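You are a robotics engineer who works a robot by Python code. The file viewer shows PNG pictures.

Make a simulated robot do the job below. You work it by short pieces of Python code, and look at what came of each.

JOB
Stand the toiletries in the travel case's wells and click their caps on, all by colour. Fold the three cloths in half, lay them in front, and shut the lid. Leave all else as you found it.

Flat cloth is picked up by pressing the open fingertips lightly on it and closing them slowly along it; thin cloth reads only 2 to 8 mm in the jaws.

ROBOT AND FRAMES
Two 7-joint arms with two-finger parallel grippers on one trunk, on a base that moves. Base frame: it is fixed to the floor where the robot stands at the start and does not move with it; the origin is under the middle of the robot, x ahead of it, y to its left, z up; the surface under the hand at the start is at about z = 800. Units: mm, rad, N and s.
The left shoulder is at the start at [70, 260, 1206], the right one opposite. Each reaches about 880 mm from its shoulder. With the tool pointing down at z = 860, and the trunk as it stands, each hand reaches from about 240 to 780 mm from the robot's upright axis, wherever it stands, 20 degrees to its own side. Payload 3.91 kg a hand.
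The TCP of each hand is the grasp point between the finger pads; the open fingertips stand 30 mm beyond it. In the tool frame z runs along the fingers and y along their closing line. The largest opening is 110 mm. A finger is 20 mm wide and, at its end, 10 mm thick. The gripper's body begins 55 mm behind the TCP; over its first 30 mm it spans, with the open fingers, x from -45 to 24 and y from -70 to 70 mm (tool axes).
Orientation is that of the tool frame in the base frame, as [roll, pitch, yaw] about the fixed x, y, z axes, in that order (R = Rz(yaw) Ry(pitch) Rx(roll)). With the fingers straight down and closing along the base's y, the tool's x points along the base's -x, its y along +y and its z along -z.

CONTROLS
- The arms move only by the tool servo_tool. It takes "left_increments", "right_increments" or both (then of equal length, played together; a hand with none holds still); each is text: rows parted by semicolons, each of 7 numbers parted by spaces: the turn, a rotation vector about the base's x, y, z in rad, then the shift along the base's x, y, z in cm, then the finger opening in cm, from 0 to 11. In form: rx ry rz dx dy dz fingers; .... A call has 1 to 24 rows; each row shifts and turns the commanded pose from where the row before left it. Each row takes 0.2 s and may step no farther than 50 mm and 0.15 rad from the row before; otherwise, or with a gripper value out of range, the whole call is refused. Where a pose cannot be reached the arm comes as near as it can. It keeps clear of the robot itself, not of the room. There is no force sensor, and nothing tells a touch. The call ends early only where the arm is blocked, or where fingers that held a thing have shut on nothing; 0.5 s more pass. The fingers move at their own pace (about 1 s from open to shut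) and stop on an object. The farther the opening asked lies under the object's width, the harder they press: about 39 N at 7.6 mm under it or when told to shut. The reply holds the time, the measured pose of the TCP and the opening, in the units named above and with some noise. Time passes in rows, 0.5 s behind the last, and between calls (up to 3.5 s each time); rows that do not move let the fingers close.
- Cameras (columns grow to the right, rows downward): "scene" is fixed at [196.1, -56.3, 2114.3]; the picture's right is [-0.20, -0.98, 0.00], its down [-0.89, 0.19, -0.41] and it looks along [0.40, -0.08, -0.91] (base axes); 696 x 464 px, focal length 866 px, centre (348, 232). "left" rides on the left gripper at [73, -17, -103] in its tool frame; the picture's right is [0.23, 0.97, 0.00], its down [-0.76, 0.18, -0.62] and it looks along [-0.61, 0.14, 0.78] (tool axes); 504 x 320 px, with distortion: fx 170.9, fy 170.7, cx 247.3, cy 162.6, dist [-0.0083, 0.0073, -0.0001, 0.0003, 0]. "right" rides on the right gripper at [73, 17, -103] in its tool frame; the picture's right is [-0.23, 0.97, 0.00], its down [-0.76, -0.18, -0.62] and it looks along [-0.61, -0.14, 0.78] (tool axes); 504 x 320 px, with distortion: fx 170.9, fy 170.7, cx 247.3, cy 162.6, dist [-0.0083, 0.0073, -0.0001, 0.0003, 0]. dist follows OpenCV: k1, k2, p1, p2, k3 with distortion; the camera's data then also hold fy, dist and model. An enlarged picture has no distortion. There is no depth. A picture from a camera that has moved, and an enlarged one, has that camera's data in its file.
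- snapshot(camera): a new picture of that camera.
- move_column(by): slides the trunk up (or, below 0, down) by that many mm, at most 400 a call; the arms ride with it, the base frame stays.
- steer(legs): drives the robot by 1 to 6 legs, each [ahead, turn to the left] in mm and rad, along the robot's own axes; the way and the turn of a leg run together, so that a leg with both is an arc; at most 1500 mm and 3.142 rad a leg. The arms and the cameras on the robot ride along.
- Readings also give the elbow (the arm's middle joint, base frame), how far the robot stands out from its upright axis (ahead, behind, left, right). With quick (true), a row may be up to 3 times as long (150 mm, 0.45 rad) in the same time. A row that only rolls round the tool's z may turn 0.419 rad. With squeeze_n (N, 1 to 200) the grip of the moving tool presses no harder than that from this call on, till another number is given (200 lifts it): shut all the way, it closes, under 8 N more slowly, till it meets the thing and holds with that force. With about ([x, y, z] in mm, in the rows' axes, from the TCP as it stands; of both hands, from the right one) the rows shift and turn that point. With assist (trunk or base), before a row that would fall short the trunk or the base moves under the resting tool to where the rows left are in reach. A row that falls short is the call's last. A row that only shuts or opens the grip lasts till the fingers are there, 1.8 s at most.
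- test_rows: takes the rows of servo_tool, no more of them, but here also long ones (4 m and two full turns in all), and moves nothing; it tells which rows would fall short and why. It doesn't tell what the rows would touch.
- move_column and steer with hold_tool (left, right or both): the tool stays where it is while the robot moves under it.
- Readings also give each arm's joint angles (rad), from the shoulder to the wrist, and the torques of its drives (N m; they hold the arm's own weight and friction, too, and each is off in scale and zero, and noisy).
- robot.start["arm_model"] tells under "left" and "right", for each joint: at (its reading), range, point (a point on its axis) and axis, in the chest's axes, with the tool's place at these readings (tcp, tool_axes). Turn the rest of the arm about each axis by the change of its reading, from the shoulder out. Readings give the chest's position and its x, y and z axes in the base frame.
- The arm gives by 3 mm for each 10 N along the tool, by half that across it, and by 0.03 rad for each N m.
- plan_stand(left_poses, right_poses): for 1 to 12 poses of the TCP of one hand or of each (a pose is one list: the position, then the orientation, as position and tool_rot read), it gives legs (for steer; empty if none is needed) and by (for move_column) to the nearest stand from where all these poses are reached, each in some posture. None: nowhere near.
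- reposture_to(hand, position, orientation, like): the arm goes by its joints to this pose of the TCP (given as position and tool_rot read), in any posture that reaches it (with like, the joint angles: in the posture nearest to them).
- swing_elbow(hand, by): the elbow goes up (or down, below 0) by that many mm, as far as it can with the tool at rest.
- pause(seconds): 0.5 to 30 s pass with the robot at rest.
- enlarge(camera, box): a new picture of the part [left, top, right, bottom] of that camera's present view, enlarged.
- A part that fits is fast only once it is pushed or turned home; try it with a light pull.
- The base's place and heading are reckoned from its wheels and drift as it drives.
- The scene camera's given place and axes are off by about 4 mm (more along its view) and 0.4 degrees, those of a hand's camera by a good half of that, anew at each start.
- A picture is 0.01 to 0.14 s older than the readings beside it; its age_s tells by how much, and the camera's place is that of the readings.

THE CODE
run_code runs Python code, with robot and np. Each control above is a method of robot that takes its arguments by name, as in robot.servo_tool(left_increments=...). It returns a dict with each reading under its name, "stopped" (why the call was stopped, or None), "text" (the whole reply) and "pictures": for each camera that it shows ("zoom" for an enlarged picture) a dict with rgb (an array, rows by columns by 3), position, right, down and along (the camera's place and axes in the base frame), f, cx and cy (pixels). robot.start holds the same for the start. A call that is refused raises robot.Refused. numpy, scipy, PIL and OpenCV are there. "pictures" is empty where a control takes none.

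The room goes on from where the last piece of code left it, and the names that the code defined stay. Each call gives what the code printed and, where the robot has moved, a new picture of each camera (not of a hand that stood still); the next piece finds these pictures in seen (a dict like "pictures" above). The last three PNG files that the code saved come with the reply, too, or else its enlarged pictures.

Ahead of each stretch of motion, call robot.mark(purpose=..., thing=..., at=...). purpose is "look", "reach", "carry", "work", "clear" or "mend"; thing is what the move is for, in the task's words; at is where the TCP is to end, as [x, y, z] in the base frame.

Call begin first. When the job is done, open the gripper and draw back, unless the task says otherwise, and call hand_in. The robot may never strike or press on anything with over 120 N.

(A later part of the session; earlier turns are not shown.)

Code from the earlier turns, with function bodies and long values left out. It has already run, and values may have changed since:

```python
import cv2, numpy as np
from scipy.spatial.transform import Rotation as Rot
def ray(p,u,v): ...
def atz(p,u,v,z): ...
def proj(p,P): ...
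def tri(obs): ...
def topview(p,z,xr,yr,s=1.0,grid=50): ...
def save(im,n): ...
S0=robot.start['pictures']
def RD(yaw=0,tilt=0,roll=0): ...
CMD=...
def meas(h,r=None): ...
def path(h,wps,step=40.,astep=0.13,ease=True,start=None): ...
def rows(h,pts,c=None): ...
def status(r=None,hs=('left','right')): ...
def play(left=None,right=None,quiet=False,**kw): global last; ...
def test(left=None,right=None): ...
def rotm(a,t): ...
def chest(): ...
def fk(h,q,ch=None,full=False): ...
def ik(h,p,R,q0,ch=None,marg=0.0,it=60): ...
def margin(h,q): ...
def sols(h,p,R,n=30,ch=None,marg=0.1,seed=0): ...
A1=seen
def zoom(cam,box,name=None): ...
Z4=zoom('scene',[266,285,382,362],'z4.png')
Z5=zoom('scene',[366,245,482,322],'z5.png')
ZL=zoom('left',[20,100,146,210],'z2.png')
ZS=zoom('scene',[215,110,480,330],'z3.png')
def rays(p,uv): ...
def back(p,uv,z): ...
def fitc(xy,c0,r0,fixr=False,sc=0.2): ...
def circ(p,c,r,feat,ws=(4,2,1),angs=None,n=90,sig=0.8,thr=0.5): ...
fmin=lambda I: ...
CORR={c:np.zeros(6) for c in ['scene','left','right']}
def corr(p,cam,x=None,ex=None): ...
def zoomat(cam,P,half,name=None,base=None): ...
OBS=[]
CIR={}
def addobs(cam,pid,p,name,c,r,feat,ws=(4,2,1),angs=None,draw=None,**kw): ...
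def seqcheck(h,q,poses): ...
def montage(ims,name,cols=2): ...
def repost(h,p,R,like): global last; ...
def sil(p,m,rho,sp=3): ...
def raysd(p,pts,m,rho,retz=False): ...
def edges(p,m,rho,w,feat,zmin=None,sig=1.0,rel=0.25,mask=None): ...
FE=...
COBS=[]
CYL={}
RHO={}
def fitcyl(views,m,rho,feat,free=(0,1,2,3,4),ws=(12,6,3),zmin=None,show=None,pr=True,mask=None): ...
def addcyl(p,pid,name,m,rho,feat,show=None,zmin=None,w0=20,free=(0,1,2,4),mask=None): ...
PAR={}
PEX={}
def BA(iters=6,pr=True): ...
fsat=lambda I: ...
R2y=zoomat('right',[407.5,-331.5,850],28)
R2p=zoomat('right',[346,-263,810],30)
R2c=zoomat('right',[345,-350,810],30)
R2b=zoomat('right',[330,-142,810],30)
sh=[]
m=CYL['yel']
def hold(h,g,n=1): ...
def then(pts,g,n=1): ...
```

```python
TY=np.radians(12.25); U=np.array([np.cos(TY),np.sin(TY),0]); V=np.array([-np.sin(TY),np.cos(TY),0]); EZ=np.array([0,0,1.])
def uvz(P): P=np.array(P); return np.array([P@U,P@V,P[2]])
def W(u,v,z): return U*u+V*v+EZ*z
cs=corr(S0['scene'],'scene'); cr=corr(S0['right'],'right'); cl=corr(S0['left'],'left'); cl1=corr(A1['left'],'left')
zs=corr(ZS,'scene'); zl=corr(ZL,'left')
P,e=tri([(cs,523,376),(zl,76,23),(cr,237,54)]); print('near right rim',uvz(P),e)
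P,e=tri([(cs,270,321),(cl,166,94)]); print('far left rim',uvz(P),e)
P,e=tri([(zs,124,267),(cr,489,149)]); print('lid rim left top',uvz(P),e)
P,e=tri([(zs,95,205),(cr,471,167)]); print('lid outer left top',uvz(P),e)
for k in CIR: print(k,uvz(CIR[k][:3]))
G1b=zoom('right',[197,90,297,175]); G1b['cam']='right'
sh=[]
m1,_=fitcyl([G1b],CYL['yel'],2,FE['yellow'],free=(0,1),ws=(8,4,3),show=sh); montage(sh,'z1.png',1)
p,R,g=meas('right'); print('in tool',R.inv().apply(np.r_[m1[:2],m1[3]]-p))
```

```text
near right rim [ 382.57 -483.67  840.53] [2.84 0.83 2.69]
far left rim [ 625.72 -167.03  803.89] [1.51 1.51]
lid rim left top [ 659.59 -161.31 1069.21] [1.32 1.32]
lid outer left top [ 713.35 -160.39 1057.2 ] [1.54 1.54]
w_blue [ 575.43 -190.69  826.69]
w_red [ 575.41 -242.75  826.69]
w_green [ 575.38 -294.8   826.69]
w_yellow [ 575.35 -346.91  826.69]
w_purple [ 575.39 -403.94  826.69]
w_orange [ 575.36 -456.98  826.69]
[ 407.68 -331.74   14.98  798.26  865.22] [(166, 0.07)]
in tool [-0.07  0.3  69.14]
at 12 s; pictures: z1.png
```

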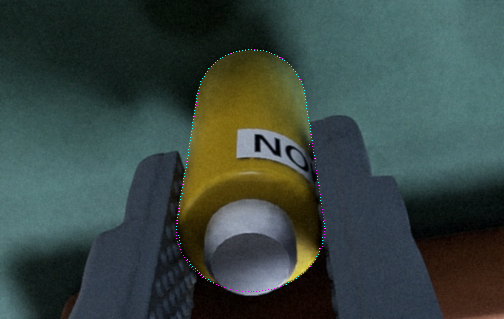

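```python
from scipy.interpolate import PchipInterpolator
from scipy.spatial.transform import Slerp
def flow(h,wps,step=42.,astep=0.125,rad=35.,start=None,slow0=True,slow1=True):
    """rounded path through waypoints (p,R,g); g is the opening ordered on the leg that ends there"""
    c=start or CMD[h]; P=[np.array(c['p'],float)];Rs=[c['R']];G=[c['g']]
    for w in wps:
        P.append(P[-1] if w[0] is None else np.array(w[0],float)); Rs.append(Rs[-1] if w[1] is None else w[1]); G.append(G[-1] if w[2] is None else w[2])
    P=np.array(P); n=len(P)-1; d=np.linalg.norm(np.diff(P,axis=0),axis=1)
    s=np.linspace(0,n,200*n+1); Q=np.c_[[np.interp(s,np.arange(n+1),P[:,k]) for k in range(3)]].T
    for i in range(1,n):
        rr=min(rad,d[i-1]*0.5,d[i]*0.5)
        if rr<1: continue
        a=i-rr/d[i-1]; b=i+rr/d[i]; A=P[i]+(P[i-1]-P[i])*rr/d[i-1]; B=P[i]+(P[i+1]-P[i])*rr/d[i]
        m=(s>a)&(s<b); t=np.where(s[m]<i,0.5*(s[m]-a)/(i-a),0.5+0.5*(s[m]-i)/(b-i))[:,None]
        Q[m]=(1-t)**2*A+2*t*(1-t)*P[i]+t*t*B
    sl=Slerp(np.arange(n+1),Rot.concatenate(Rs)); RR=sl(s)
    ds=np.maximum(np.linalg.norm(np.diff(Q,axis=0),axis=1)/step,(RR[1:]*RR[:-1].inv()).magnitude()/astep)+1e-9
    L=np.r_[0,np.cumsum(ds)]; T=L[-1]
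    N=1
    while True:
        w=np.ones(N)
        if N>=2 and slow0: w[0]=0.5
        if N>=2 and slow1: w[-1]=0.35
        if N>=4 and slow1: w[-2]=0.75
        if w.sum()>=T: break
        N+=1
    t=np.cumsum(w)/w.sum()*T; ss=np.clip(np.interp(t,L,s),0,n); ss[-1]=n
    return [(np.array([np.interp(x,s,Q[:,k]) for k in range(3)]),sl(x),G[min(n,max(1,int(np.ceil(x-1e-9))))]) for x in ss]
def ok(**k):
    r=robot.test_rows(**{h+'_increments':rows(h,v[:24]) for h,v in k.items()})
    if 'short' in r['text']: print(r['text']); return False
    return True
w=CIR['w_yellow']; p0=CMD['right']['p']
tgt=np.r_[w[:2],907]
pts=flow('right',[(p0+[0,0,72],None,0),(np.r_[w[:2],940],RD(15),0),(tgt,None,0)],rad=30)
if ok(right=pts):
    robot.mark(purpose='carry',thing='yellow lotion bottle',at=[float(w[0]),float(w[1]),872])
    r=play(right=pts)
    H1=zoomat('right',[w[0],w[1],835],40,'z1.png')
```

```text
right p [ 635.7 -217.   906.6] err [-0.16 -0.06 -0.4 ] roterr(deg) [-0.09 -0.02 -0.01] g 29.1 q [1.73, 0.27, -2.12, 1.16, -1.16, 0.33, 2.23]
at 14 s; pictures: scene, right, z1.png
```

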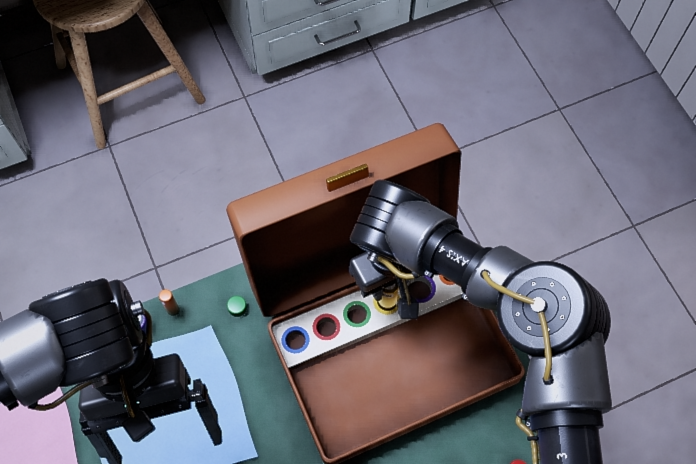

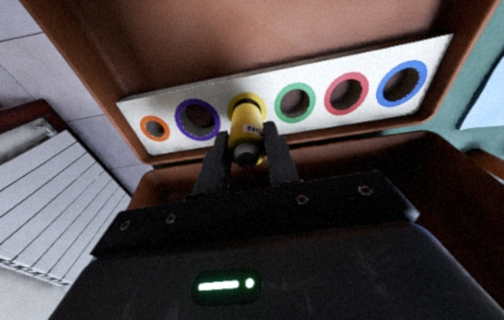

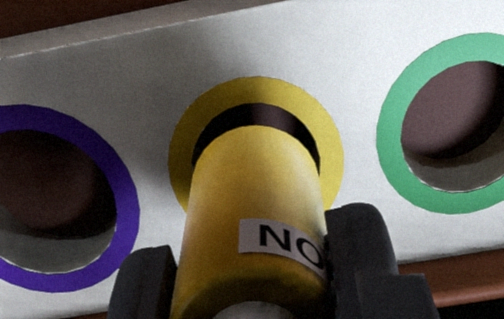

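```python
def ringobs(cam,pid,names,sh=None,angs=None):
    b=robot.snapshot(camera=cam)['pictures'][cam]
    for k in names:
        c=CIR['w_'+k]; z=zoomat(cam,c[:3],c[3]+8,base=b); im=z['rgb'].copy()
        try: addobs(cam,pid,z,'w_'+k,c[:3],c[3],fmin,ws=(3,1.5,1),draw=im,angs=(angs or {}).get(k))
        except Exception as e: print(k,'failed',e)
        if sh is not None: sh.append(im)
sh=[]
ringobs('right','R3',['orange','purple','yellow','green','red','blue'],sh,{'yellow':(115,265),'purple':(110,370)})
montage(sh,'z1.png',3)
BA()
```

```text
right R3 w_orange [ 659.14 -324.23  826.69] 17.02 90 0.054
right R3 w_purple [ 647.9  -272.39  826.69] 25.96 90 0.05
right R3 w_yellow [ 635.66 -216.58  826.69] 21.91 90 0.057
right R3 w_green [ 624.71 -165.73  826.69] 22.0 90 0.05
right R3 w_red [ 613.62 -114.8   826.69] 22.02 90 0.058
right R3 w_blue [602.55 -63.84 826.69] 22.06 90 0.071
scene [ 2.62 -0.54 -0.88 -0.01  0.14 -0.22] sd [2.22 2.21 1.92 0.1  0.1  0.09]
left [ 0.72 -1.28 -0.39 -0.06  0.1   0.12] sd [1.12 1.14 1.6  0.09 0.11 0.11]
right [0.92 0.46 0.16 0.03 0.   0.11] sd [1.05 1.11 1.54 0.08 0.07 0.08]
pose S [ 0. -0. -0. -0.  0. -0.]
pose R0 [ 0.3   0.05  0.2  -0.04  0.01 -0.02]
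pose L1 [ 0.05 -0.09 -0.01 -0.01  0.02  0.02]
pose R1 [-0.12 -0.03 -0.03 -0.    0.   -0.  ]
pose R2 [-0.02 -0.03 -0.2   0.02  0.01  0.04]
pose R3 [-0.1   0.05  0.03  0.03 -0.03 -0.  ]
w_blue [602.51 -64.23 826.84  21.98] sd [1.26 1.09]
w_red [ 613.56 -115.1   826.84   21.95] sd [1.26 1.08]
w_green [ 624.62 -165.94  826.84   21.95] sd [1.27 1.08]
w_yellow [ 635.66 -216.81  826.84   21.95] sd [1.28 1.09]
w_purple [ 647.81 -272.54  826.84   25.9 ] sd [1.3  1.11]
w_orange [ 659.06 -324.33  826.84   16.95] sd [1.32 1.13]
pcap [ 345.92 -263.24   18.86  798.32  817.38] sd [1.16 1.04]
rcap [ 345.35 -350.18   14.85  798.32  817.23] sd [1.2  1.07]
bcap [ 330.04 -141.63   14.99  798.32  817.44] sd [1.13 1.03]
yel [ 407.57 -331.41   14.97  798.32  865.33] sd [1.18 1.05]
red [362.07 -59.87  14.82 798.32 865.8 ] sd [1.12 1.05]
ycap [383.02  22.13  15.07 798.32 817.44] sd [1.15 1.09]
gcap [680.45  17.26  14.69 798.32 820.91] sd [1.61 1.17]
ora [698.91 118.55   9.81 798.32 868.79] sd [1.36 1.22]
sd tz, rack 1.5871760953299545 1.5815677068537093
[('L1', 'yel', 0.35)]
at 14 s; pictures: z1.png
```

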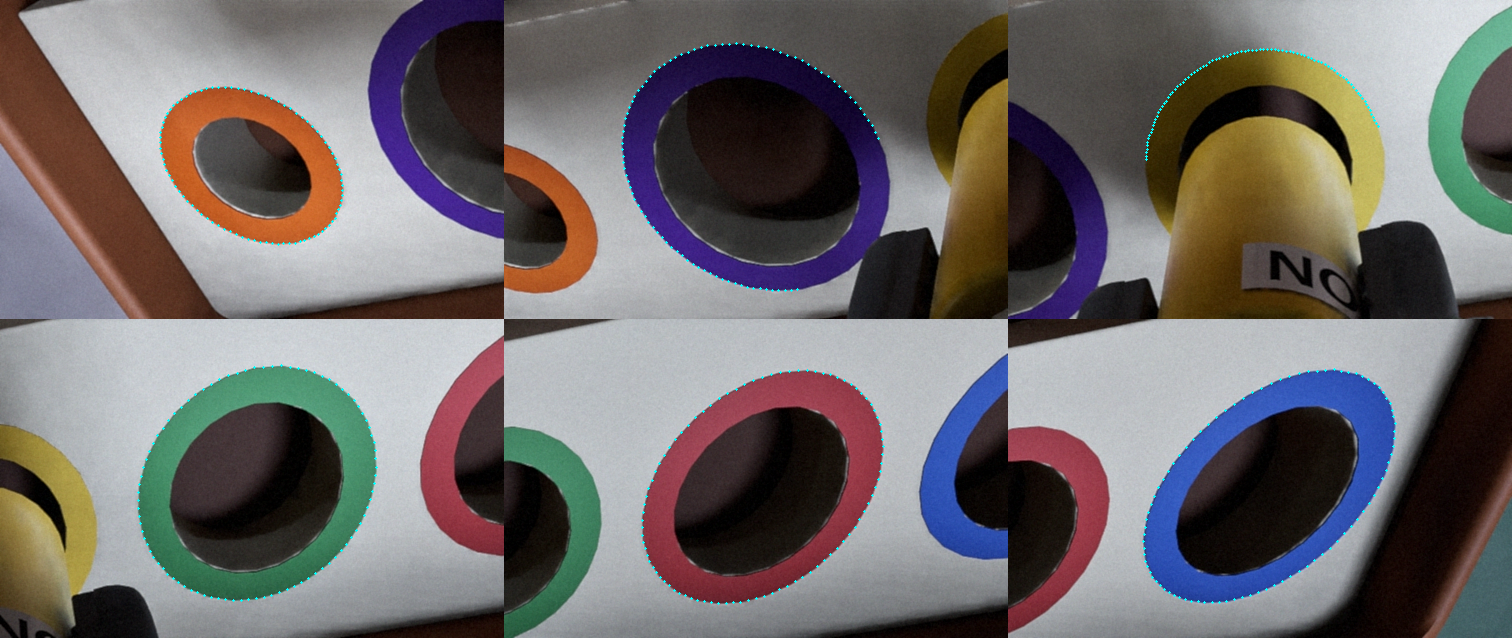

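```python
fbr=lambda I:-(I[...,0]+I[...,1])
H1=zoomat('right',[635.7,-216.8,842],24)
sh=[]
p,R,g=meas('right'); z0=p[2]-69.1
m1,_=fitcyl([H1],[p[0],p[1],15,z0,z0+66.5],2,fbr,free=(0,1),ws=(8,4,3),show=sh,mask=lambda q:q[:,1]<150)
c,r_,_,_=circ(corr(H1,'right'),CIR['w_yellow'][:3],22,fmin,ws=(2,1),angs=(115,265)); print('ring here',c,'foot',m1[:2],'diff',c[:2]-m1[:2])
for k in ('green','purple'):
    c=CIR['w_'+k]; z=zoomat('right',c[:3],28); im=z['rgb'].copy(); im=np.clip(im*1.8,0,255).astype(np.uint8); th=np.linspace(0,6.28,60)
    for zz,col in ((806,(255,0,0)),(802,(0,255,0)),(798,(0,128,255))):
        for u,v in proj(corr(z,'right'),np.c_[c[0]+(c[3]-6)*np.cos(th),c[1]+(c[3]-6)*np.sin(th),th*0+zz]): cv2.circle(im,(int(round(u)),int(round(v))),0,col,-1)
    sh.append(im)
montage(sh,'z1.png',3)
```

```text
[ 635.8  -216.63   15.    837.5   904.  ] [(81, 0.05)]
ring here [ 635.68 -216.56  826.84] foot [ 635.8  -216.63] diff [-0.12  0.07]
at 14 s; pictures: z1.png
```

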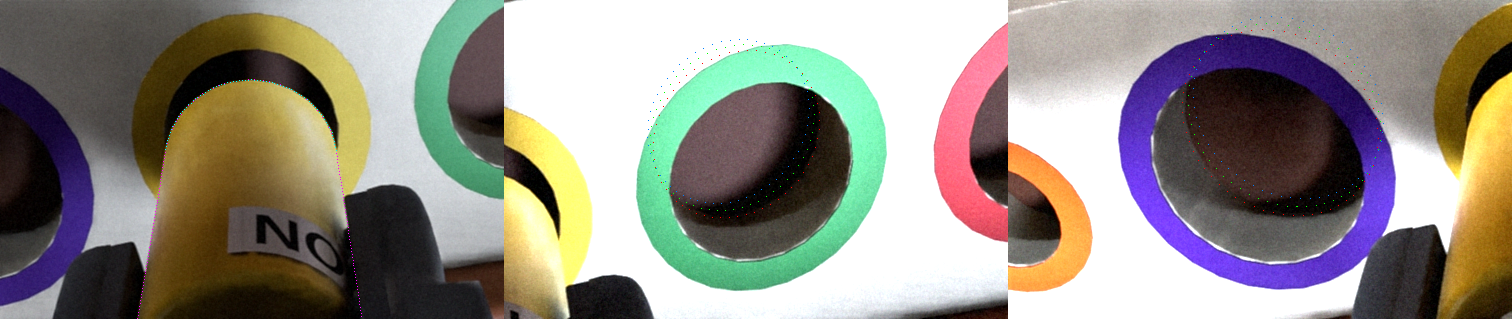

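```python
p0=CMD['right']['p']
def line(h,ps,g=None,R=None):
    return [(np.array(p,float),R or CMD[h]['R'],CMD[h]['g'] if g is None else g) for p in ps]
r=play(right=line('right',[np.r_[p0[:2]+[-0.1,0.05],z] for z in (901,894,886,879,876)]))
H2=zoomat('right',[635.7,-216.8,850],32)
sh=[]
m1,_=fitcyl([H2],[635.8,-216.7,15,806.5,873],2,FE['yellow'],free=(0,1),ws=(4,3),show=sh,zmin=835); sh.append(H2['rgb']); montage(sh,'z1.png')
```

```text
right p [ 635.4 -216.6  876.3] err [-0.36  0.29  0.3 ] roterr(deg) [-0.12  0.09 -0.01] g 29.1 q [1.68, 0.26, -2.15, 1.14, -1.1, 0.32, 2.24]
[ 636.45 -216.66   15.    806.5   873.  ] [(54, 0.06)]
at 16 s; pictures: scene, right, z1.png
```

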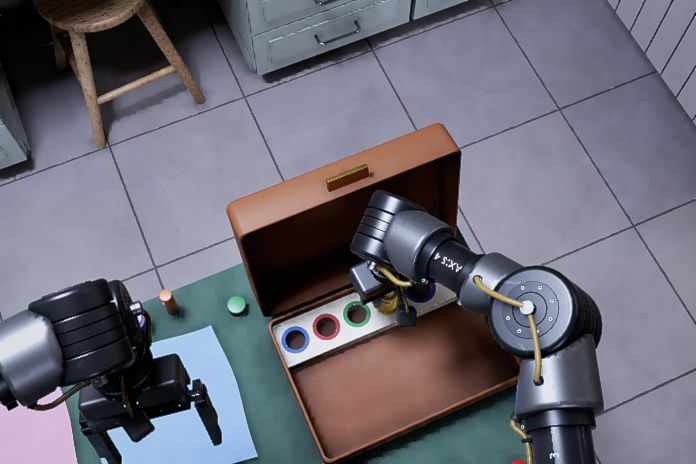

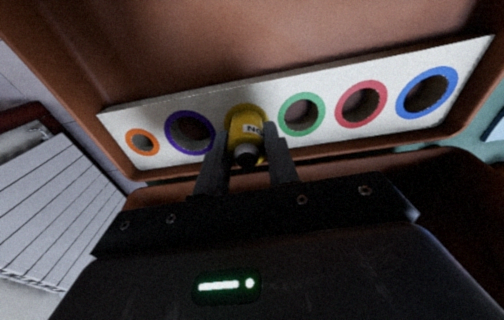

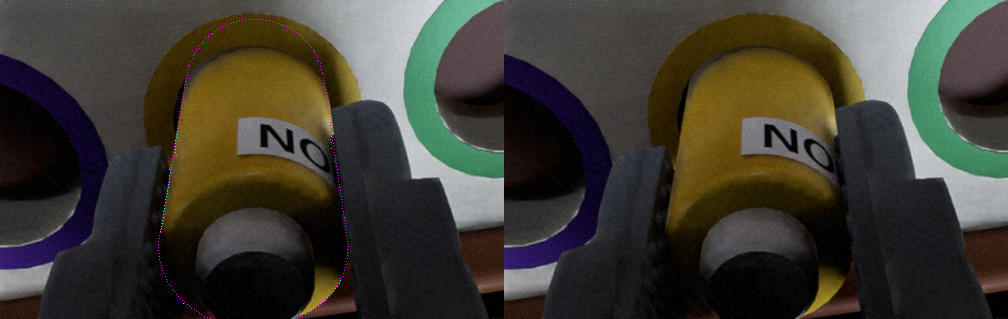

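```python
p0=CMD['right']['p']; m=CYL['red']
robot.mark(purpose='clear',thing='yellow lotion bottle',at=[float(p0[0]),float(p0[1]),935])
YL=12.25-90
up=hold('right',48,2)
pts=up+flow('right',[(np.r_[p0[:2],945],None,48),(np.r_[m[:2],945]+[25,-15,0],RD(48),52),(np.r_[m[:2],925],RD(50),52)],rad=28)
Lp=flow('left',[(W(520,270,1040),RD(YL),110)])
print(len(pts),len(Lp))
n=max(len(pts),len(Lp)); 
if ok(right=pts) and ok(left=Lp):
    robot.mark(purpose='reach',thing='red bottle',at=[float(m[0]),float(m[1]),868])
    r=play(right=pts,left=Lp)
```

```text
13 13
left p [ 450.6  374.4 1040.4] err [-0.27  0.22  0.4 ] roterr(deg) [-0.13  0.07 -0.26] g 110.1 q [2.31, 0.86, -2.33, 2.07, -1.22, 0.33, 1.31]
right p [361.5 -59.5 925. ] err [-0.57  0.37  0.  ] roterr(deg) [-0.15  0.09 -0.  ] g 51.9 q [1.79, 0.08, -1.91, 2.21, -1.18, -0.0, 2.79]
at 19 s; pictures: scene, right, left
```

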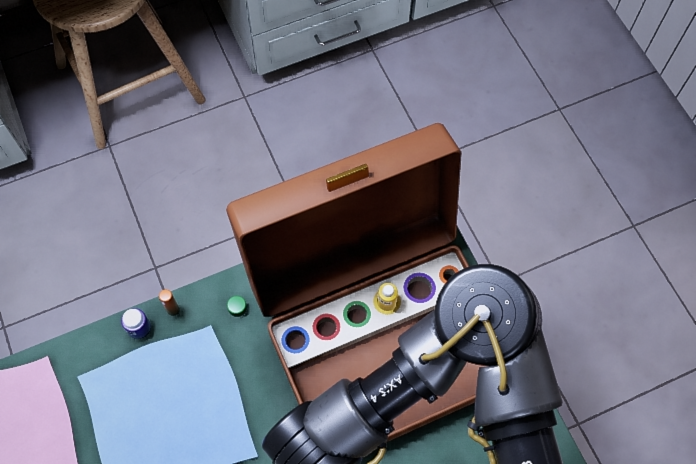

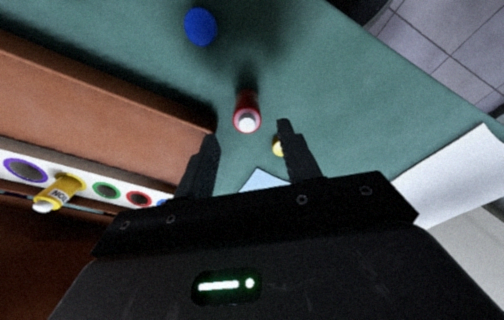

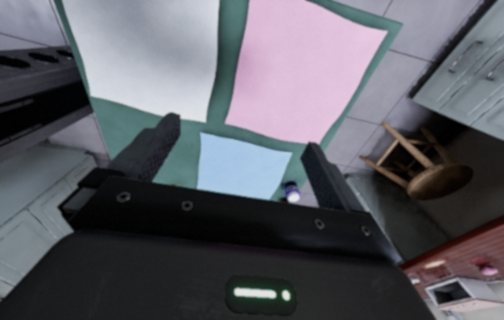

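```python
L2=seen['left']; S2=seen['scene']
sh=[]
z=zoomat('right',np.r_[CYL['red'][:2],850],30); addcyl(z,'R4','red',CYL['red'],2,FE['red'],sh,w0=12)
z=zoomat('right',np.r_[CYL['bcap'][:2],810],30); addcyl(z,'R4','bcap',CYL['bcap'],2,lambda I:-I[...,2]+I[...,1],sh,w0=12,free=(0,1,2))
ringobs('right','R4',['purple','green'],sh)
SP=zoomat('scene',[678,168,825],50); LP=zoomat('left',[678,168,825],40); sh+= [SP['rgb'],LP['rgb']]
montage(sh,'z1.png',3)
COBS[:]=[o for o in COBS if not (o[1]=='L1' and o[3] in('red',))]
BA()
```

```text
right R4 red [354.88 -64.09  13.17 798.32 883.8 ] [(124, 0.02)]
right R4 bcap [ 329.55 -140.57   14.94  798.32  817.44] [(192, 0.04)]
right R4 w_purple [ 646.65 -271.63  826.84] 25.96 90 0.098
right R4 w_green [ 623.53 -165.37  826.84] 21.98 90 0.083
scene [ 2.49  0.22 -1.73 -0.01  0.16 -0.25] sd [2.16 2.14 1.72 0.09 0.09 0.08]
left [ 0.91 -1.35 -0.66 -0.02  0.1   0.16] sd [0.99 1.07 1.57 0.1  0.11 0.1 ]
right [ 0.54  0.1  -0.51  0.09  0.01  0.1 ] sd [0.74 0.98 1.33 0.06 0.06 0.07]
pose S [ 0.  0. -0. -0.  0. -0.]
pose R0 [ 0.22  0.1   0.26 -0.08 -0.   -0.04]
pose L1 [ 0.06 -0.1  -0.02 -0.    0.02  0.02]
pose R1 [-0.06 -0.07 -0.04 -0.   -0.    0.02]
pose R2 [ 0.02 -0.14 -0.17  0.03  0.    0.06]
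pose R3 [-0.01 -0.14  0.26  0.03 -0.02 -0.02]
pose R4 [-0.14  0.26 -0.32  0.04  0.03 -0.  ]
w_blue [601.62 -64.45 826.64  21.99] sd [1.01 0.93]
w_red [ 612.69 -115.35  826.64   21.96] sd [1.   0.91]
w_green [ 623.77 -166.23  826.64   21.97] sd [0.99 0.9 ]
w_yellow [ 634.85 -217.12  826.64   21.96] sd [0.98 0.9 ]
w_purple [ 647.03 -272.86  826.64   25.94] sd [0.98 0.91]
w_orange [ 658.31 -324.7   826.64   16.96] sd [0.99 0.92]
pcap [ 344.97 -263.49   18.88  798.16  817.23] sd [0.77 0.73]
rcap [ 344.36 -350.56   14.87  798.16  817.08] sd [0.77 0.75]
bcap [ 329.11 -141.69   15.01  798.16  817.31] sd [0.79 0.73]
yel [ 406.65 -331.79   14.98  798.16  865.41] sd [0.79 0.77]
red [361.12 -59.97  14.81 798.16 865.96] sd [0.86 0.8 ]
ycap [382.37  22.19  15.08 798.16 817.27] sd [0.89 0.89]
gcap [679.53  17.09  14.7  798.16 820.78] sd [1.46 1.05]
ora [698.   118.44   9.81 798.16 868.56] sd [1.21 1.11]
sd tz, rack 1.5780753249055661 1.5599443343499777
[('L1', 'yel', 0.35)]
at 19 s; pictures: none, as the robot has not moved
```

View /workdir/runs/start0/z1.png

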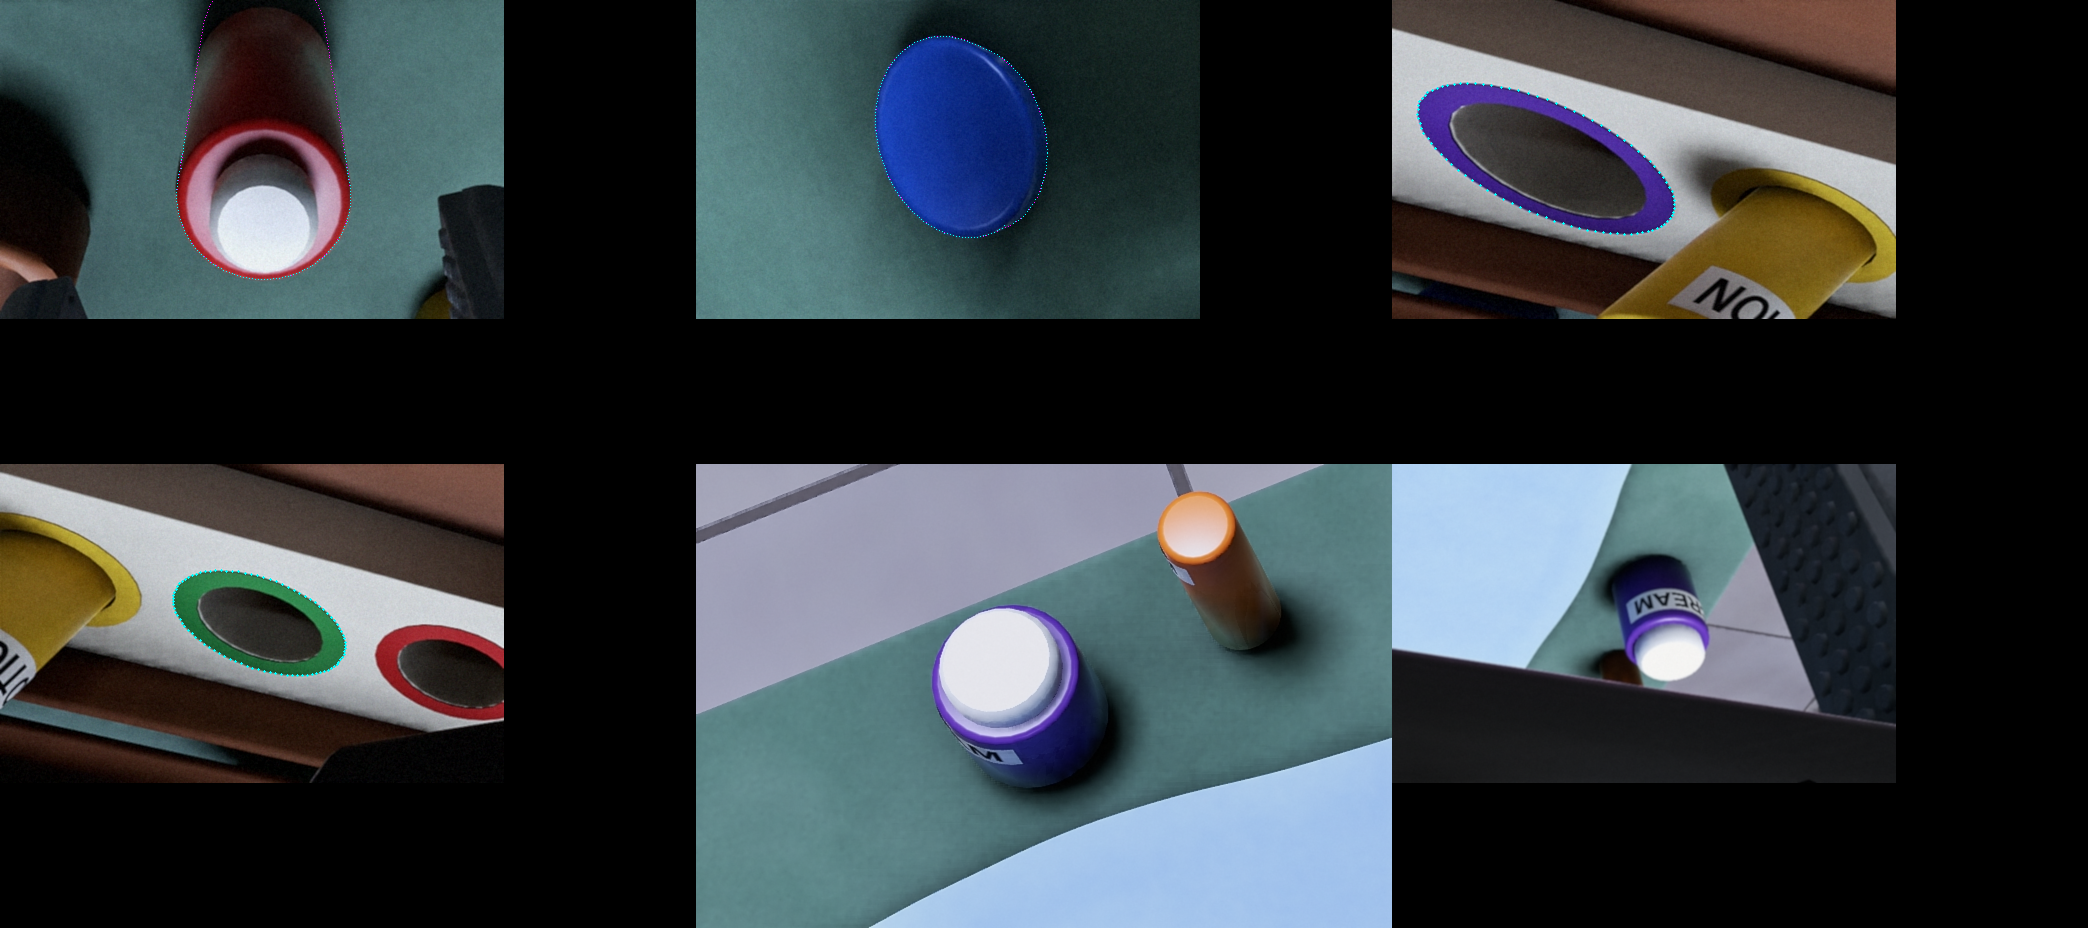

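```python
m=CYL['red']
r=play(right=then(then(path('right',[([m[0],m[1],869],None,50)],step=30),50),0),squeeze_n=18)
p,R,g=meas('right'); held=p[2]-m[3]; print('foot below tcp',held)
G=zoom('right',[197,90,297,175]); G['cam']='right'; sh=[]
m1,_=fitcyl([G],m,2,lambda I:-np.log(I[...,0]+15)+np.log(I[...,1]+15),free=(0,1),ws=(8,4,3),show=sh); print('in tool',R.inv().apply(np.r_[m1[:2],m1[3]]-p))
if 27<g<31:
    w=CIR['w_red']; p0=CMD['right']['p']; tgt=np.r_[w[:2],837+held]
    pts=flow('right',[(p0+[0,0,72],None,0),(np.r_[w[:2],941],RD(15),0),(tgt,None,0)],rad=30)
    if ok(right=pts):
        robot.mark(purpose='carry',thing='red bottle',at=[float(w[0]),float(w[1]),876])
        r=play(right=pts)
        H1=zoomat('right',[w[0],w[1],842],24); p,R,g=meas('right'); z0=p[2]-held
        m1,_=fitcyl([H1],[p[0],p[1],15,z0,z0+66.5],2,lambda I:-I[...,0],free=(0,1),ws=(8,4,3),show=sh,mask=lambda q:q[:,1]<150)
        c,r_,_,_=circ(corr(H1,'right'),w[:3],22,fmin,ws=(2,1),angs=(115,265)); print('ring here',c,r_,'foot',m1[:2],'diff',c[:2]-m1[:2])
montage(sh,'z1.png')
```

```text
right p [360.7 -59.6 868.5] err [-0.42  0.37 -0.5 ] roterr(deg) [-0.23  0.17 -0.  ] g 29.1 q [1.67, 0.05, -2.0, 2.14, -1.16, -0.13, 2.73]
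foot below tcp 70.34477093954388
[360.33 -60.2   14.81 798.16 865.96] [(169, 0.2)]
in tool [ 0.35 -0.07 70.35]
right p [ 612.8 -115.3  907.5] err [0.11 0.05 0.16] roterr(deg) [-0.08  0.22 -0.13] g 28.8 q [1.73, 0.1, -2.09, 1.2, -1.15, 0.33, 2.44]
[ 612.88 -115.31   15.    837.16  903.66] [(78, 0.05)]
ring here [ 612.96 -115.59  826.64] 21.944124530335582 foot [ 612.88 -115.31] diff [ 0.08 -0.28]
at 24 s; pictures: scene, right, z1.png
```

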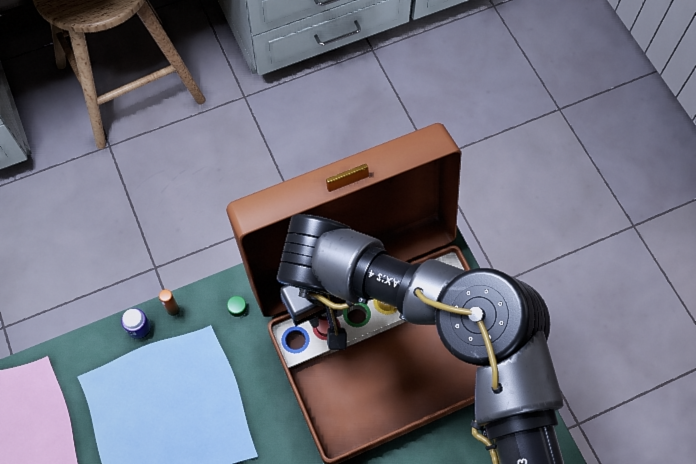

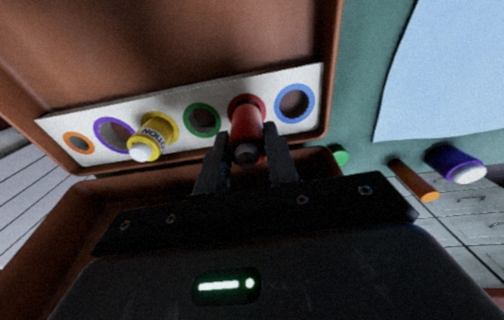

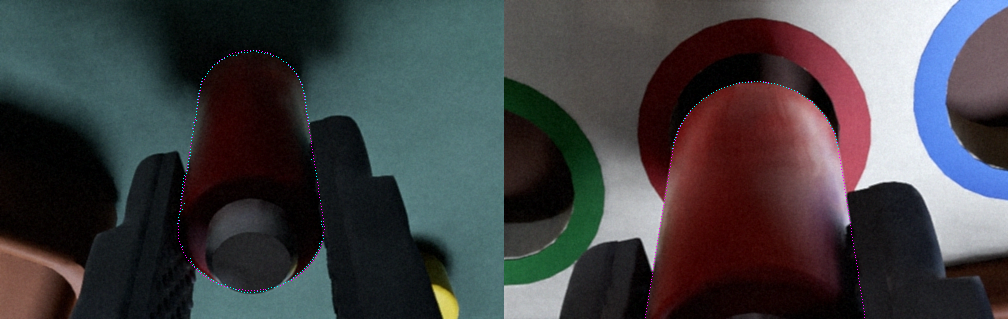

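```python
sh=[]
ringobs('right','R5',['orange','blue'])
zy=zoomat('right',[635,-217,858],42)
my,_=fitcyl([zy],[635,-217,15,806,872],2,FE['yellow'],free=(0,1,4),ws=(8,4,3),show=sh,zmin=835)
mn,_=fitcyl([zy],[my[0],my[1],9,my[4]-2,886],2,FE['white'],free=(2,4),ws=(10,6,3),show=sh,zmin=my[4]+4)
zj=zoomat('right',[678,168,828],45)
mj,_=fitcyl([zj],[676,168,19,798.2,840],2,FE['purple'],free=(0,1,4),ws=(14,8,4,3),show=sh)
zo=zoomat('right',[698,118,835],55)
addcyl(zo,'R5','ora',CYL['ora'],2,FE['orange'],sh,w0=10)
mj2,_=fitcyl([SP],[676,168,19,798.2,840],2,FE['purple'],free=(0,1,4),ws=(14,8,4,3))
mj3,_=fitcyl([LP],[676,168,19,798.2,840],2,FE['purple'],free=(0,1,4),ws=(10,6,4,3),show=sh)
montage(sh,'z1.png',3)
```

```text
right R5 w_orange [ 658.48 -324.89  826.64] 17.07 90 0.076
right R5 w_blue [601.91 -64.73 826.64] 22.0 90 0.049
[ 635.28 -217.24   15.    806.    870.53] [(82, 0.05)]
[ 635.28 -217.24    9.    868.53  888.83] [(30, 0.11)]
[679.59 174.28  19.   798.2  838.93] [(150, 0.12)]
right R5 ora [698.49 118.42   9.94 798.16 868.19] [(236, 0.05)]
[679.85 171.2   19.   798.2  834.88] [(72, 0.37)]
[683.17 172.57  19.   798.2  843.88] [(49, 0.37)]
at 24 s; pictures: z1.png
```

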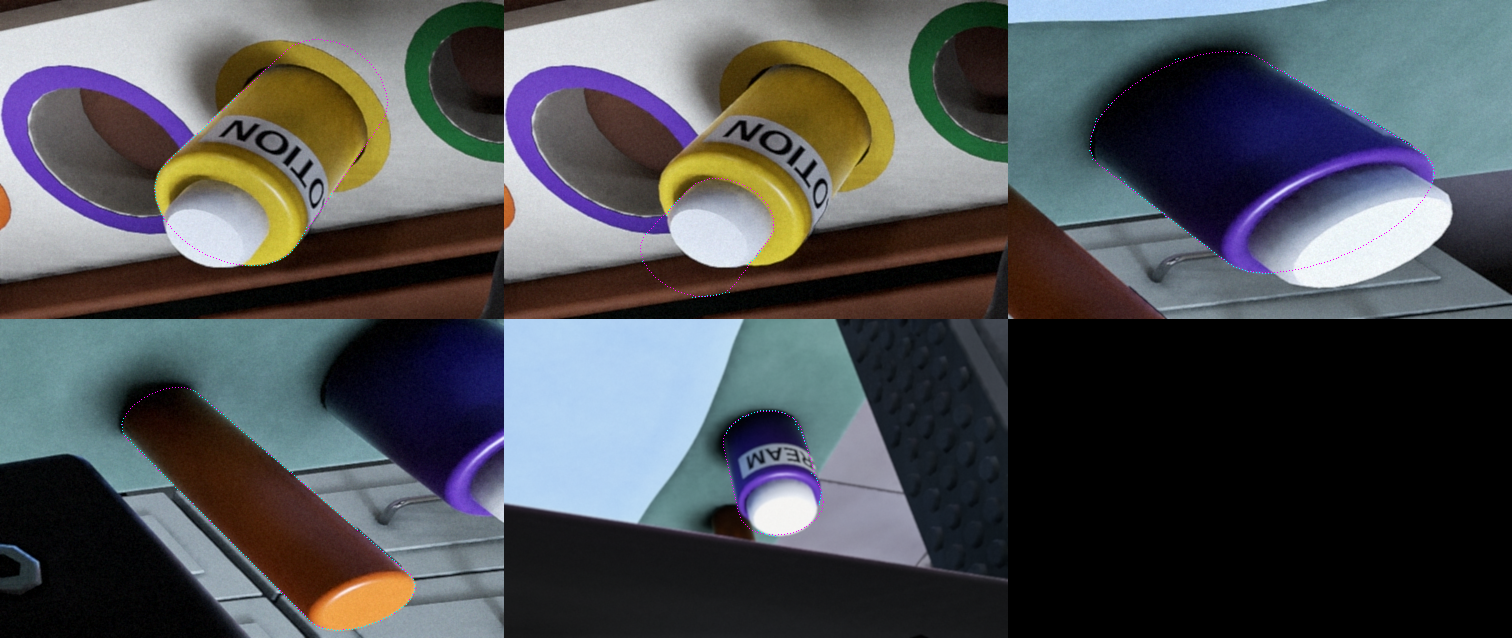

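```python
def gpts(h,g):
    P=[]
    for x in (-45,-10,24):
        for y in np.linspace(-72,72,9):
            for z in (-55,-85,-115): P.append((x,y,z))
    for z in (-125,-160,-190,-225,-250):
        for a in np.linspace(0,6.28,16): P.append((58*np.cos(a),58*np.sin(a),z))
    s=17 if h=='right' else -17
    for a in (-1,1):
        for b in (-1,1):
            for c in (-1,1): P.append((78+26*a,s+26*b,-112+26*c))
    for sg in (-1,1):
        for x in (-10,10):
            for z,t in ((30,10),(10,11),(5,16),(-25,20),(-55,22)): P+= [(x,sg*g/2,z),(x,sg*(g/2+t),z)]
    return np.array(P,float)
HU,HZ=616.,841.; LA=np.arctan2(660-HU,1069-HZ)
def lid_dist(P):
    u=P@U-HU; v=P@V; z=P[:,2]-HZ; a=u*np.sin(LA)+z*np.cos(LA); b=u*np.cos(LA)-z*np.sin(LA)
    d=np.c_[np.maximum(-a,a-233),np.maximum(-b,b-62),np.abs(v+323)-164]
    return np.linalg.norm(np.maximum(d,0),axis=1)+np.minimum(d.max(1),0)
def clear(h,pts,cyls=()):
    out=[]
    for p,R,g in pts:
        P=R.apply(gpts(h,max(g,30)))+p; row=[lid_dist(P).min()]
        for m in cyls:
            a=np.hypot(P[:,0]-m[0],P[:,1]-m[1])-m[2]; b=P[:,2]-m[3]; row.append((np.hypot(np.maximum(a,0),np.maximum(b,0))+np.minimum(np.maximum(a,b),0)).min())
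        out.append(row)
    out=np.array(out); print('least clearance',out.min(0).round(),'at rows',out.argmin(0))
p0=CMD['right']['p']; q0=p0[:2]+[0.08,-0.28]
r=play(right=line('right',[np.r_[q0,z] for z in (902,894,886,879,875.3)]))
BA(pr=False); print(CYL['ora'])
mo=CYL['ora']; Ro=RD(30,-38); zt=Ro.apply([0,0,1]); go=np.r_[mo[:2],857]-15*zt; pre=go-48*zt
p0=CMD['right']['p']
pts=hold('right',48,2)+flow('right',[(np.r_[p0[:2],945],None,48),(W(560,-150,950),RD(22,-22),38),(pre+[-22,-13,22],Ro,38),(pre,Ro,38)],rad=30)
clear('right',pts[4:],[(612.7,-115.3,15,883),(679.6,174.3,19,850),(698.5,118.4,10,868)]); print(len(pts))
if abs(meas('right')[0][2]-875.3)<1.5 and ok(right=pts):
    robot.mark(purpose='reach',thing='orange stick',at=[float(x) for x in go])
    r=play(right=pts)
```

```text
right p [ 612.7 -115.   875.4] err [-0.07  0.63  0.1 ] roterr(deg) [-0.08  0.22 -0.13] g 28.8 q [1.67, 0.09, -2.1, 1.16, -1.13, 0.29, 2.43]
[698.21 118.2    9.87 798.22 868.49]
least clearance [ 7. 32. 41. 25.] at rows [5 0 8 8]
13
right p [664.5  99.3 907. ] err [-0.12  0.49  0.36] roterr(deg) [-0.07 -0.02 -0.06] g 36.9 q [1.62, -0.13, -2.03, 1.17, -0.7, -0.27, 2.37]
at 29 s; pictures: scene, right
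```

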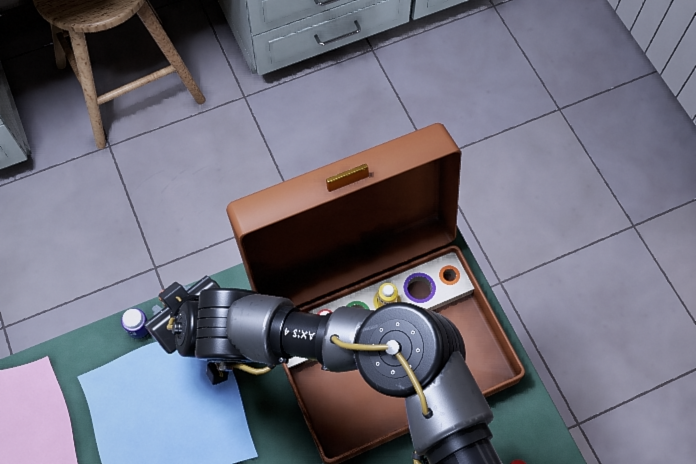

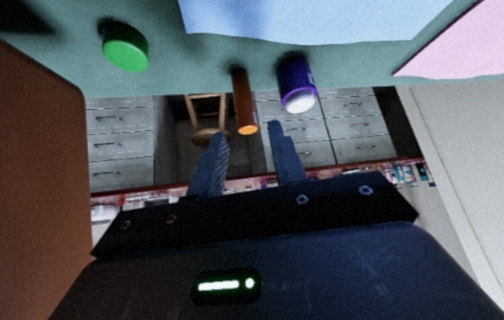

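```python
sh=[]
zo=zoomat('right',[698,118,835],50); addcyl(zo,'R6','ora',CYL['ora'],2,FE['orange'],sh,w0=10)
zj6=zoomat('right',[679.6,174.3,825],40); addcyl(zj6,'R6','jar',[679.6,174.3,19,798.2,839],2,FE['purple'],sh,w0=8)
addcyl(zj,'R5','jar',[679.6,174.3,19,798.2,839],2,FE['purple'],sh,w0=4)
zg=zoomat('right',[680,17,810],25); addcyl(zg,'R6','gcap',[679.6,17,15,798.2,817.3],2,FE['green'],sh,w0=12)
sh.append(cv2.resize(zoomat('scene',[625,-165,850],90)['rgb'],(480,320)))
montage(sh,'z1.png',3); BA()
```

```text
right R6 ora [697.65 117.55   9.92 798.22 862.86] [(183, 0.06)]
right R6 jar [679.56 174.62  18.95 798.2  839.18] [(141, 0.1)]
right R5 jar [679.63 174.03  18.93 798.2  839.13] [(150, 0.1)]
right R6 gcap [680.26  16.97  14.87 798.2  817.93] [(162, 0.03)]
scene [ 2.53  0.57 -1.45  0.02  0.17 -0.2 ] sd [2.13 2.06 1.03 0.09 0.09 0.06]
left [ 0.84 -1.26 -0.36 -0.05  0.08  0.18] sd [0.92 1.   1.15 0.09 0.11 0.09]
right [ 0.42  0.2  -0.3   0.08 -0.    0.12] sd [0.7  0.69 0.78 0.06 0.05 0.06]
pose S [ 0.  0. -0.  0.  0. -0.]
pose R0 [ 0.19  0.11  0.29 -0.08 -0.01 -0.03]
pose L1 [ 0.06 -0.09 -0.01 -0.01  0.01  0.03]
pose R1 [-0.05 -0.11  0.01 -0.   -0.01  0.02]
pose R2 [ 0.05 -0.19 -0.11  0.03 -0.    0.05]
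pose R3 [-0.1  -0.1   0.3   0.02 -0.04 -0.01]
pose R4 [-0.21  0.28 -0.3   0.03  0.02  0.  ]
pose R5 [ 0.01  0.03 -0.18  0.01  0.03  0.  ]
pose R6 [ 0.15 -0.01 -0.01  0.    0.01 -0.02]
w_blue [602.03 -64.7  826.55  22.  ] sd [0.75 0.77]
w_red [ 613.07 -115.6   826.55   21.96] sd [0.74 0.76]
w_green [ 624.11 -166.49  826.55   21.97] sd [0.74 0.76]
w_yellow [ 635.15 -217.38  826.55   21.96] sd [0.74 0.76]
w_purple [ 647.3  -273.13  826.55   25.94] sd [0.75 0.77]
w_orange [ 658.54 -324.98  826.55   16.98] sd [0.76 0.79]
pcap [ 345.23 -263.56   18.88  797.88  816.99] sd [0.63 0.68]
rcap [ 344.57 -350.66   14.88  797.88  816.81] sd [0.64 0.71]
bcap [ 329.43 -141.73   15.01  797.88  817.09] sd [0.63 0.67]
yel [ 406.88 -331.9    14.98  797.88  865.21] sd [0.63 0.72]
red [361.49 -60.    14.81 797.88 865.8 ] sd [0.69 0.71]
ycap [382.76  22.1   15.09 797.88 816.99] sd [0.71 0.79]
gcap [681.08  16.95  14.87 797.88 817.41] sd [0.79 0.82]
ora [698.41 118.02   9.89 797.88 868.57] sd [0.86 0.86]
jar [680.2  175.24  19.01 797.88 838.67] sd [0.97 0.99]
sd tz, rack 0.9301563644075892 0.9355524219445847
[('L1', 'yel', 0.36), ('R0', 'ora', 0.24)]
at 29 s; pictures: z1.png
```

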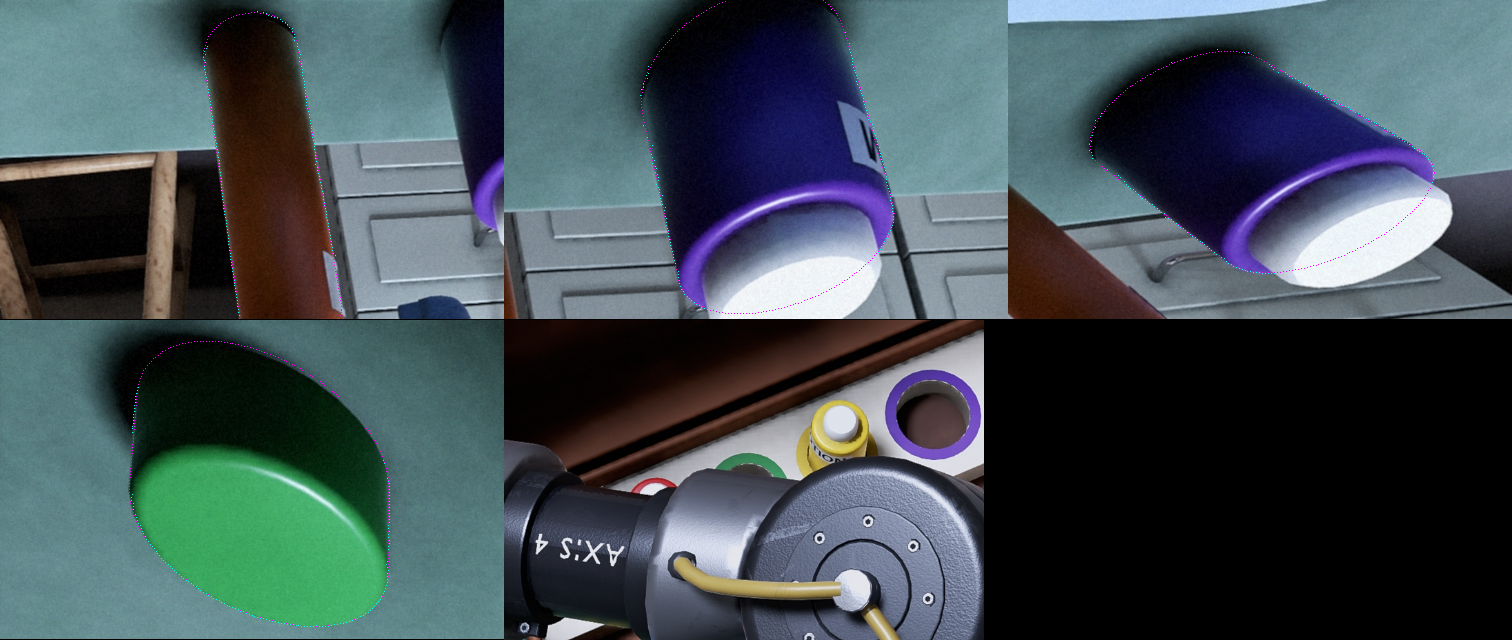

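```python
mo=CYL['ora']; go=np.r_[mo[:2],857]-15*zt
r=play(right=then(then(path('right',[(go,None,37)],step=28),37),0),squeeze_n=18)
p,R,g=meas('right'); foot=R.inv().apply(np.r_[mo[:2],mo[3]]-p); print('foot in tool',foot)
G=zoom('right',[150,40,350,175]); G['cam']='right'; sh=[]
m1,_=fitcyl([G],mo,2,FE['orange'],free=(0,1),ws=(8,4,3),show=sh); print('in tool',R.inv().apply(np.r_[m1[:2],m1[3]]-p))
Rw=RD(12.25,-38); w=CIR['w_orange']; p0=CMD['right']['p']
tgt=np.r_[w[:2],835]-Rw.apply(foot)
pts=flow('right',[(p0+[-8,-4,62],None,0),(W(555,-75,935),RD(22,-38),0),(W(510,-230,935),Rw,0),(W(520,-420,935),Rw,0),(tgt+[0,0,22],None,0),(tgt,None,0)],rad=45)
clear('right',pts,[(612.7,-115.3,15,883),(635,-217,15,883),(680,175,19,850)]); print(len(pts),ok(right=pts))
print(np.array([uvz(a+b.apply(foot)) for a,b,_ in pts]).round())
montage(sh,'z1.png',1)
```

```text
right p [690.7 113.7 869.3] err [0.29 0.3  0.48] roterr(deg) [-0.2   0.03 -0.01] g 18.9 q [1.51, -0.22, -2.06, 0.9, -0.64, -0.18, 2.25]
foot in tool [36.87  0.09 61.8 ]
[701.16 118.65   9.89 797.88 868.57] [(128, 0.1)]
in tool [34.75 -0.74 63.46]
least clearance [28. 40. 38. 20.] at rows [ 0  7 11  0]
16 True
[[ 704.  -34.  818.]
 [ 688.  -38.  855.]
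 [ 649.  -49.  861.]
 [ 609.  -61.  862.]
 [ 572.  -80.  863.]
 [ 552. -116.  864.]
 [ 540. -157.  864.]
 [ 529. -198.  864.]
 [ 522. -239.  864.]
 [ 522. -281.  864.]
 [ 524. -323.  864.]
 [ 526. -365.  864.]
 [ 530. -406.  863.]
 [ 553. -440.  860.]
 [ 574. -457.  850.]
 [ 575. -457.  835.]]
at 32 s; pictures: scene, right, z1.png
```

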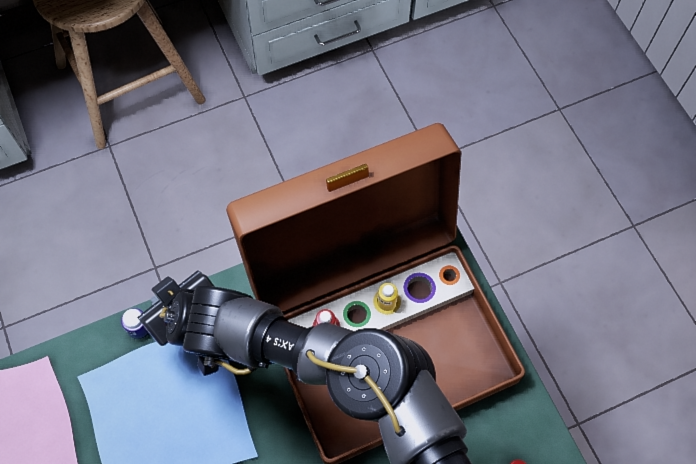

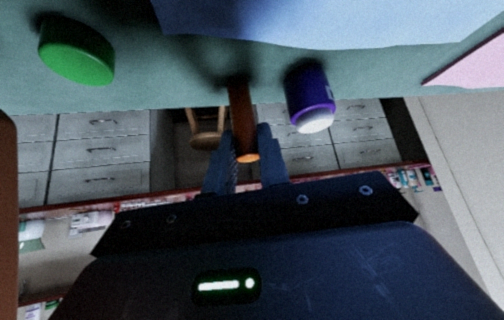

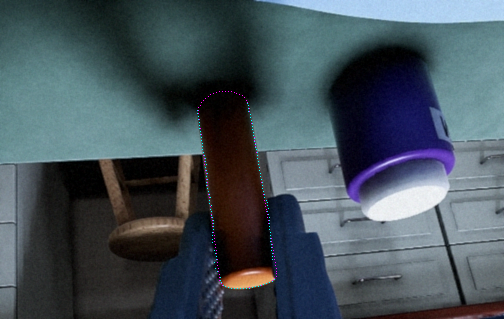

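```python
robot.mark(purpose='carry',thing='orange stick',at=[float(x) for x in tgt+[0,0,-30]])
r=play(right=pts)
p,R,g=meas('right'); f0=p+R.apply(foot); print('foot expected',f0)
b=robot.snapshot(camera='right')['pictures']['right']; uv=proj(corr(b,'right'),f0+[0,0,22])
H1=zoom('right',[uv[0]-85,uv[1]-54,uv[0]+85,uv[1]+54]); H1['cam']='right'
H2=zoomat('right',f0-[0,0,4],22); HS=zoomat('scene',f0,40)
montage([H1['rgb'],H2['rgb'],cv2.resize(HS['rgb'],(480,320))],'z1.png',3)
```

```text
right p [ 649.6 -327.3  905.8] err [-0.18 -0.32 -0.6 ] roterr(deg) [ 0.12 -0.2   0.22] g 18.9 q [1.66, 0.84, -2.05, 1.7, -0.59, -0.37, 2.1]
foot expected [ 658.6  -325.12  834.44]
at 35 s; pictures: scene, right, z1.png
```

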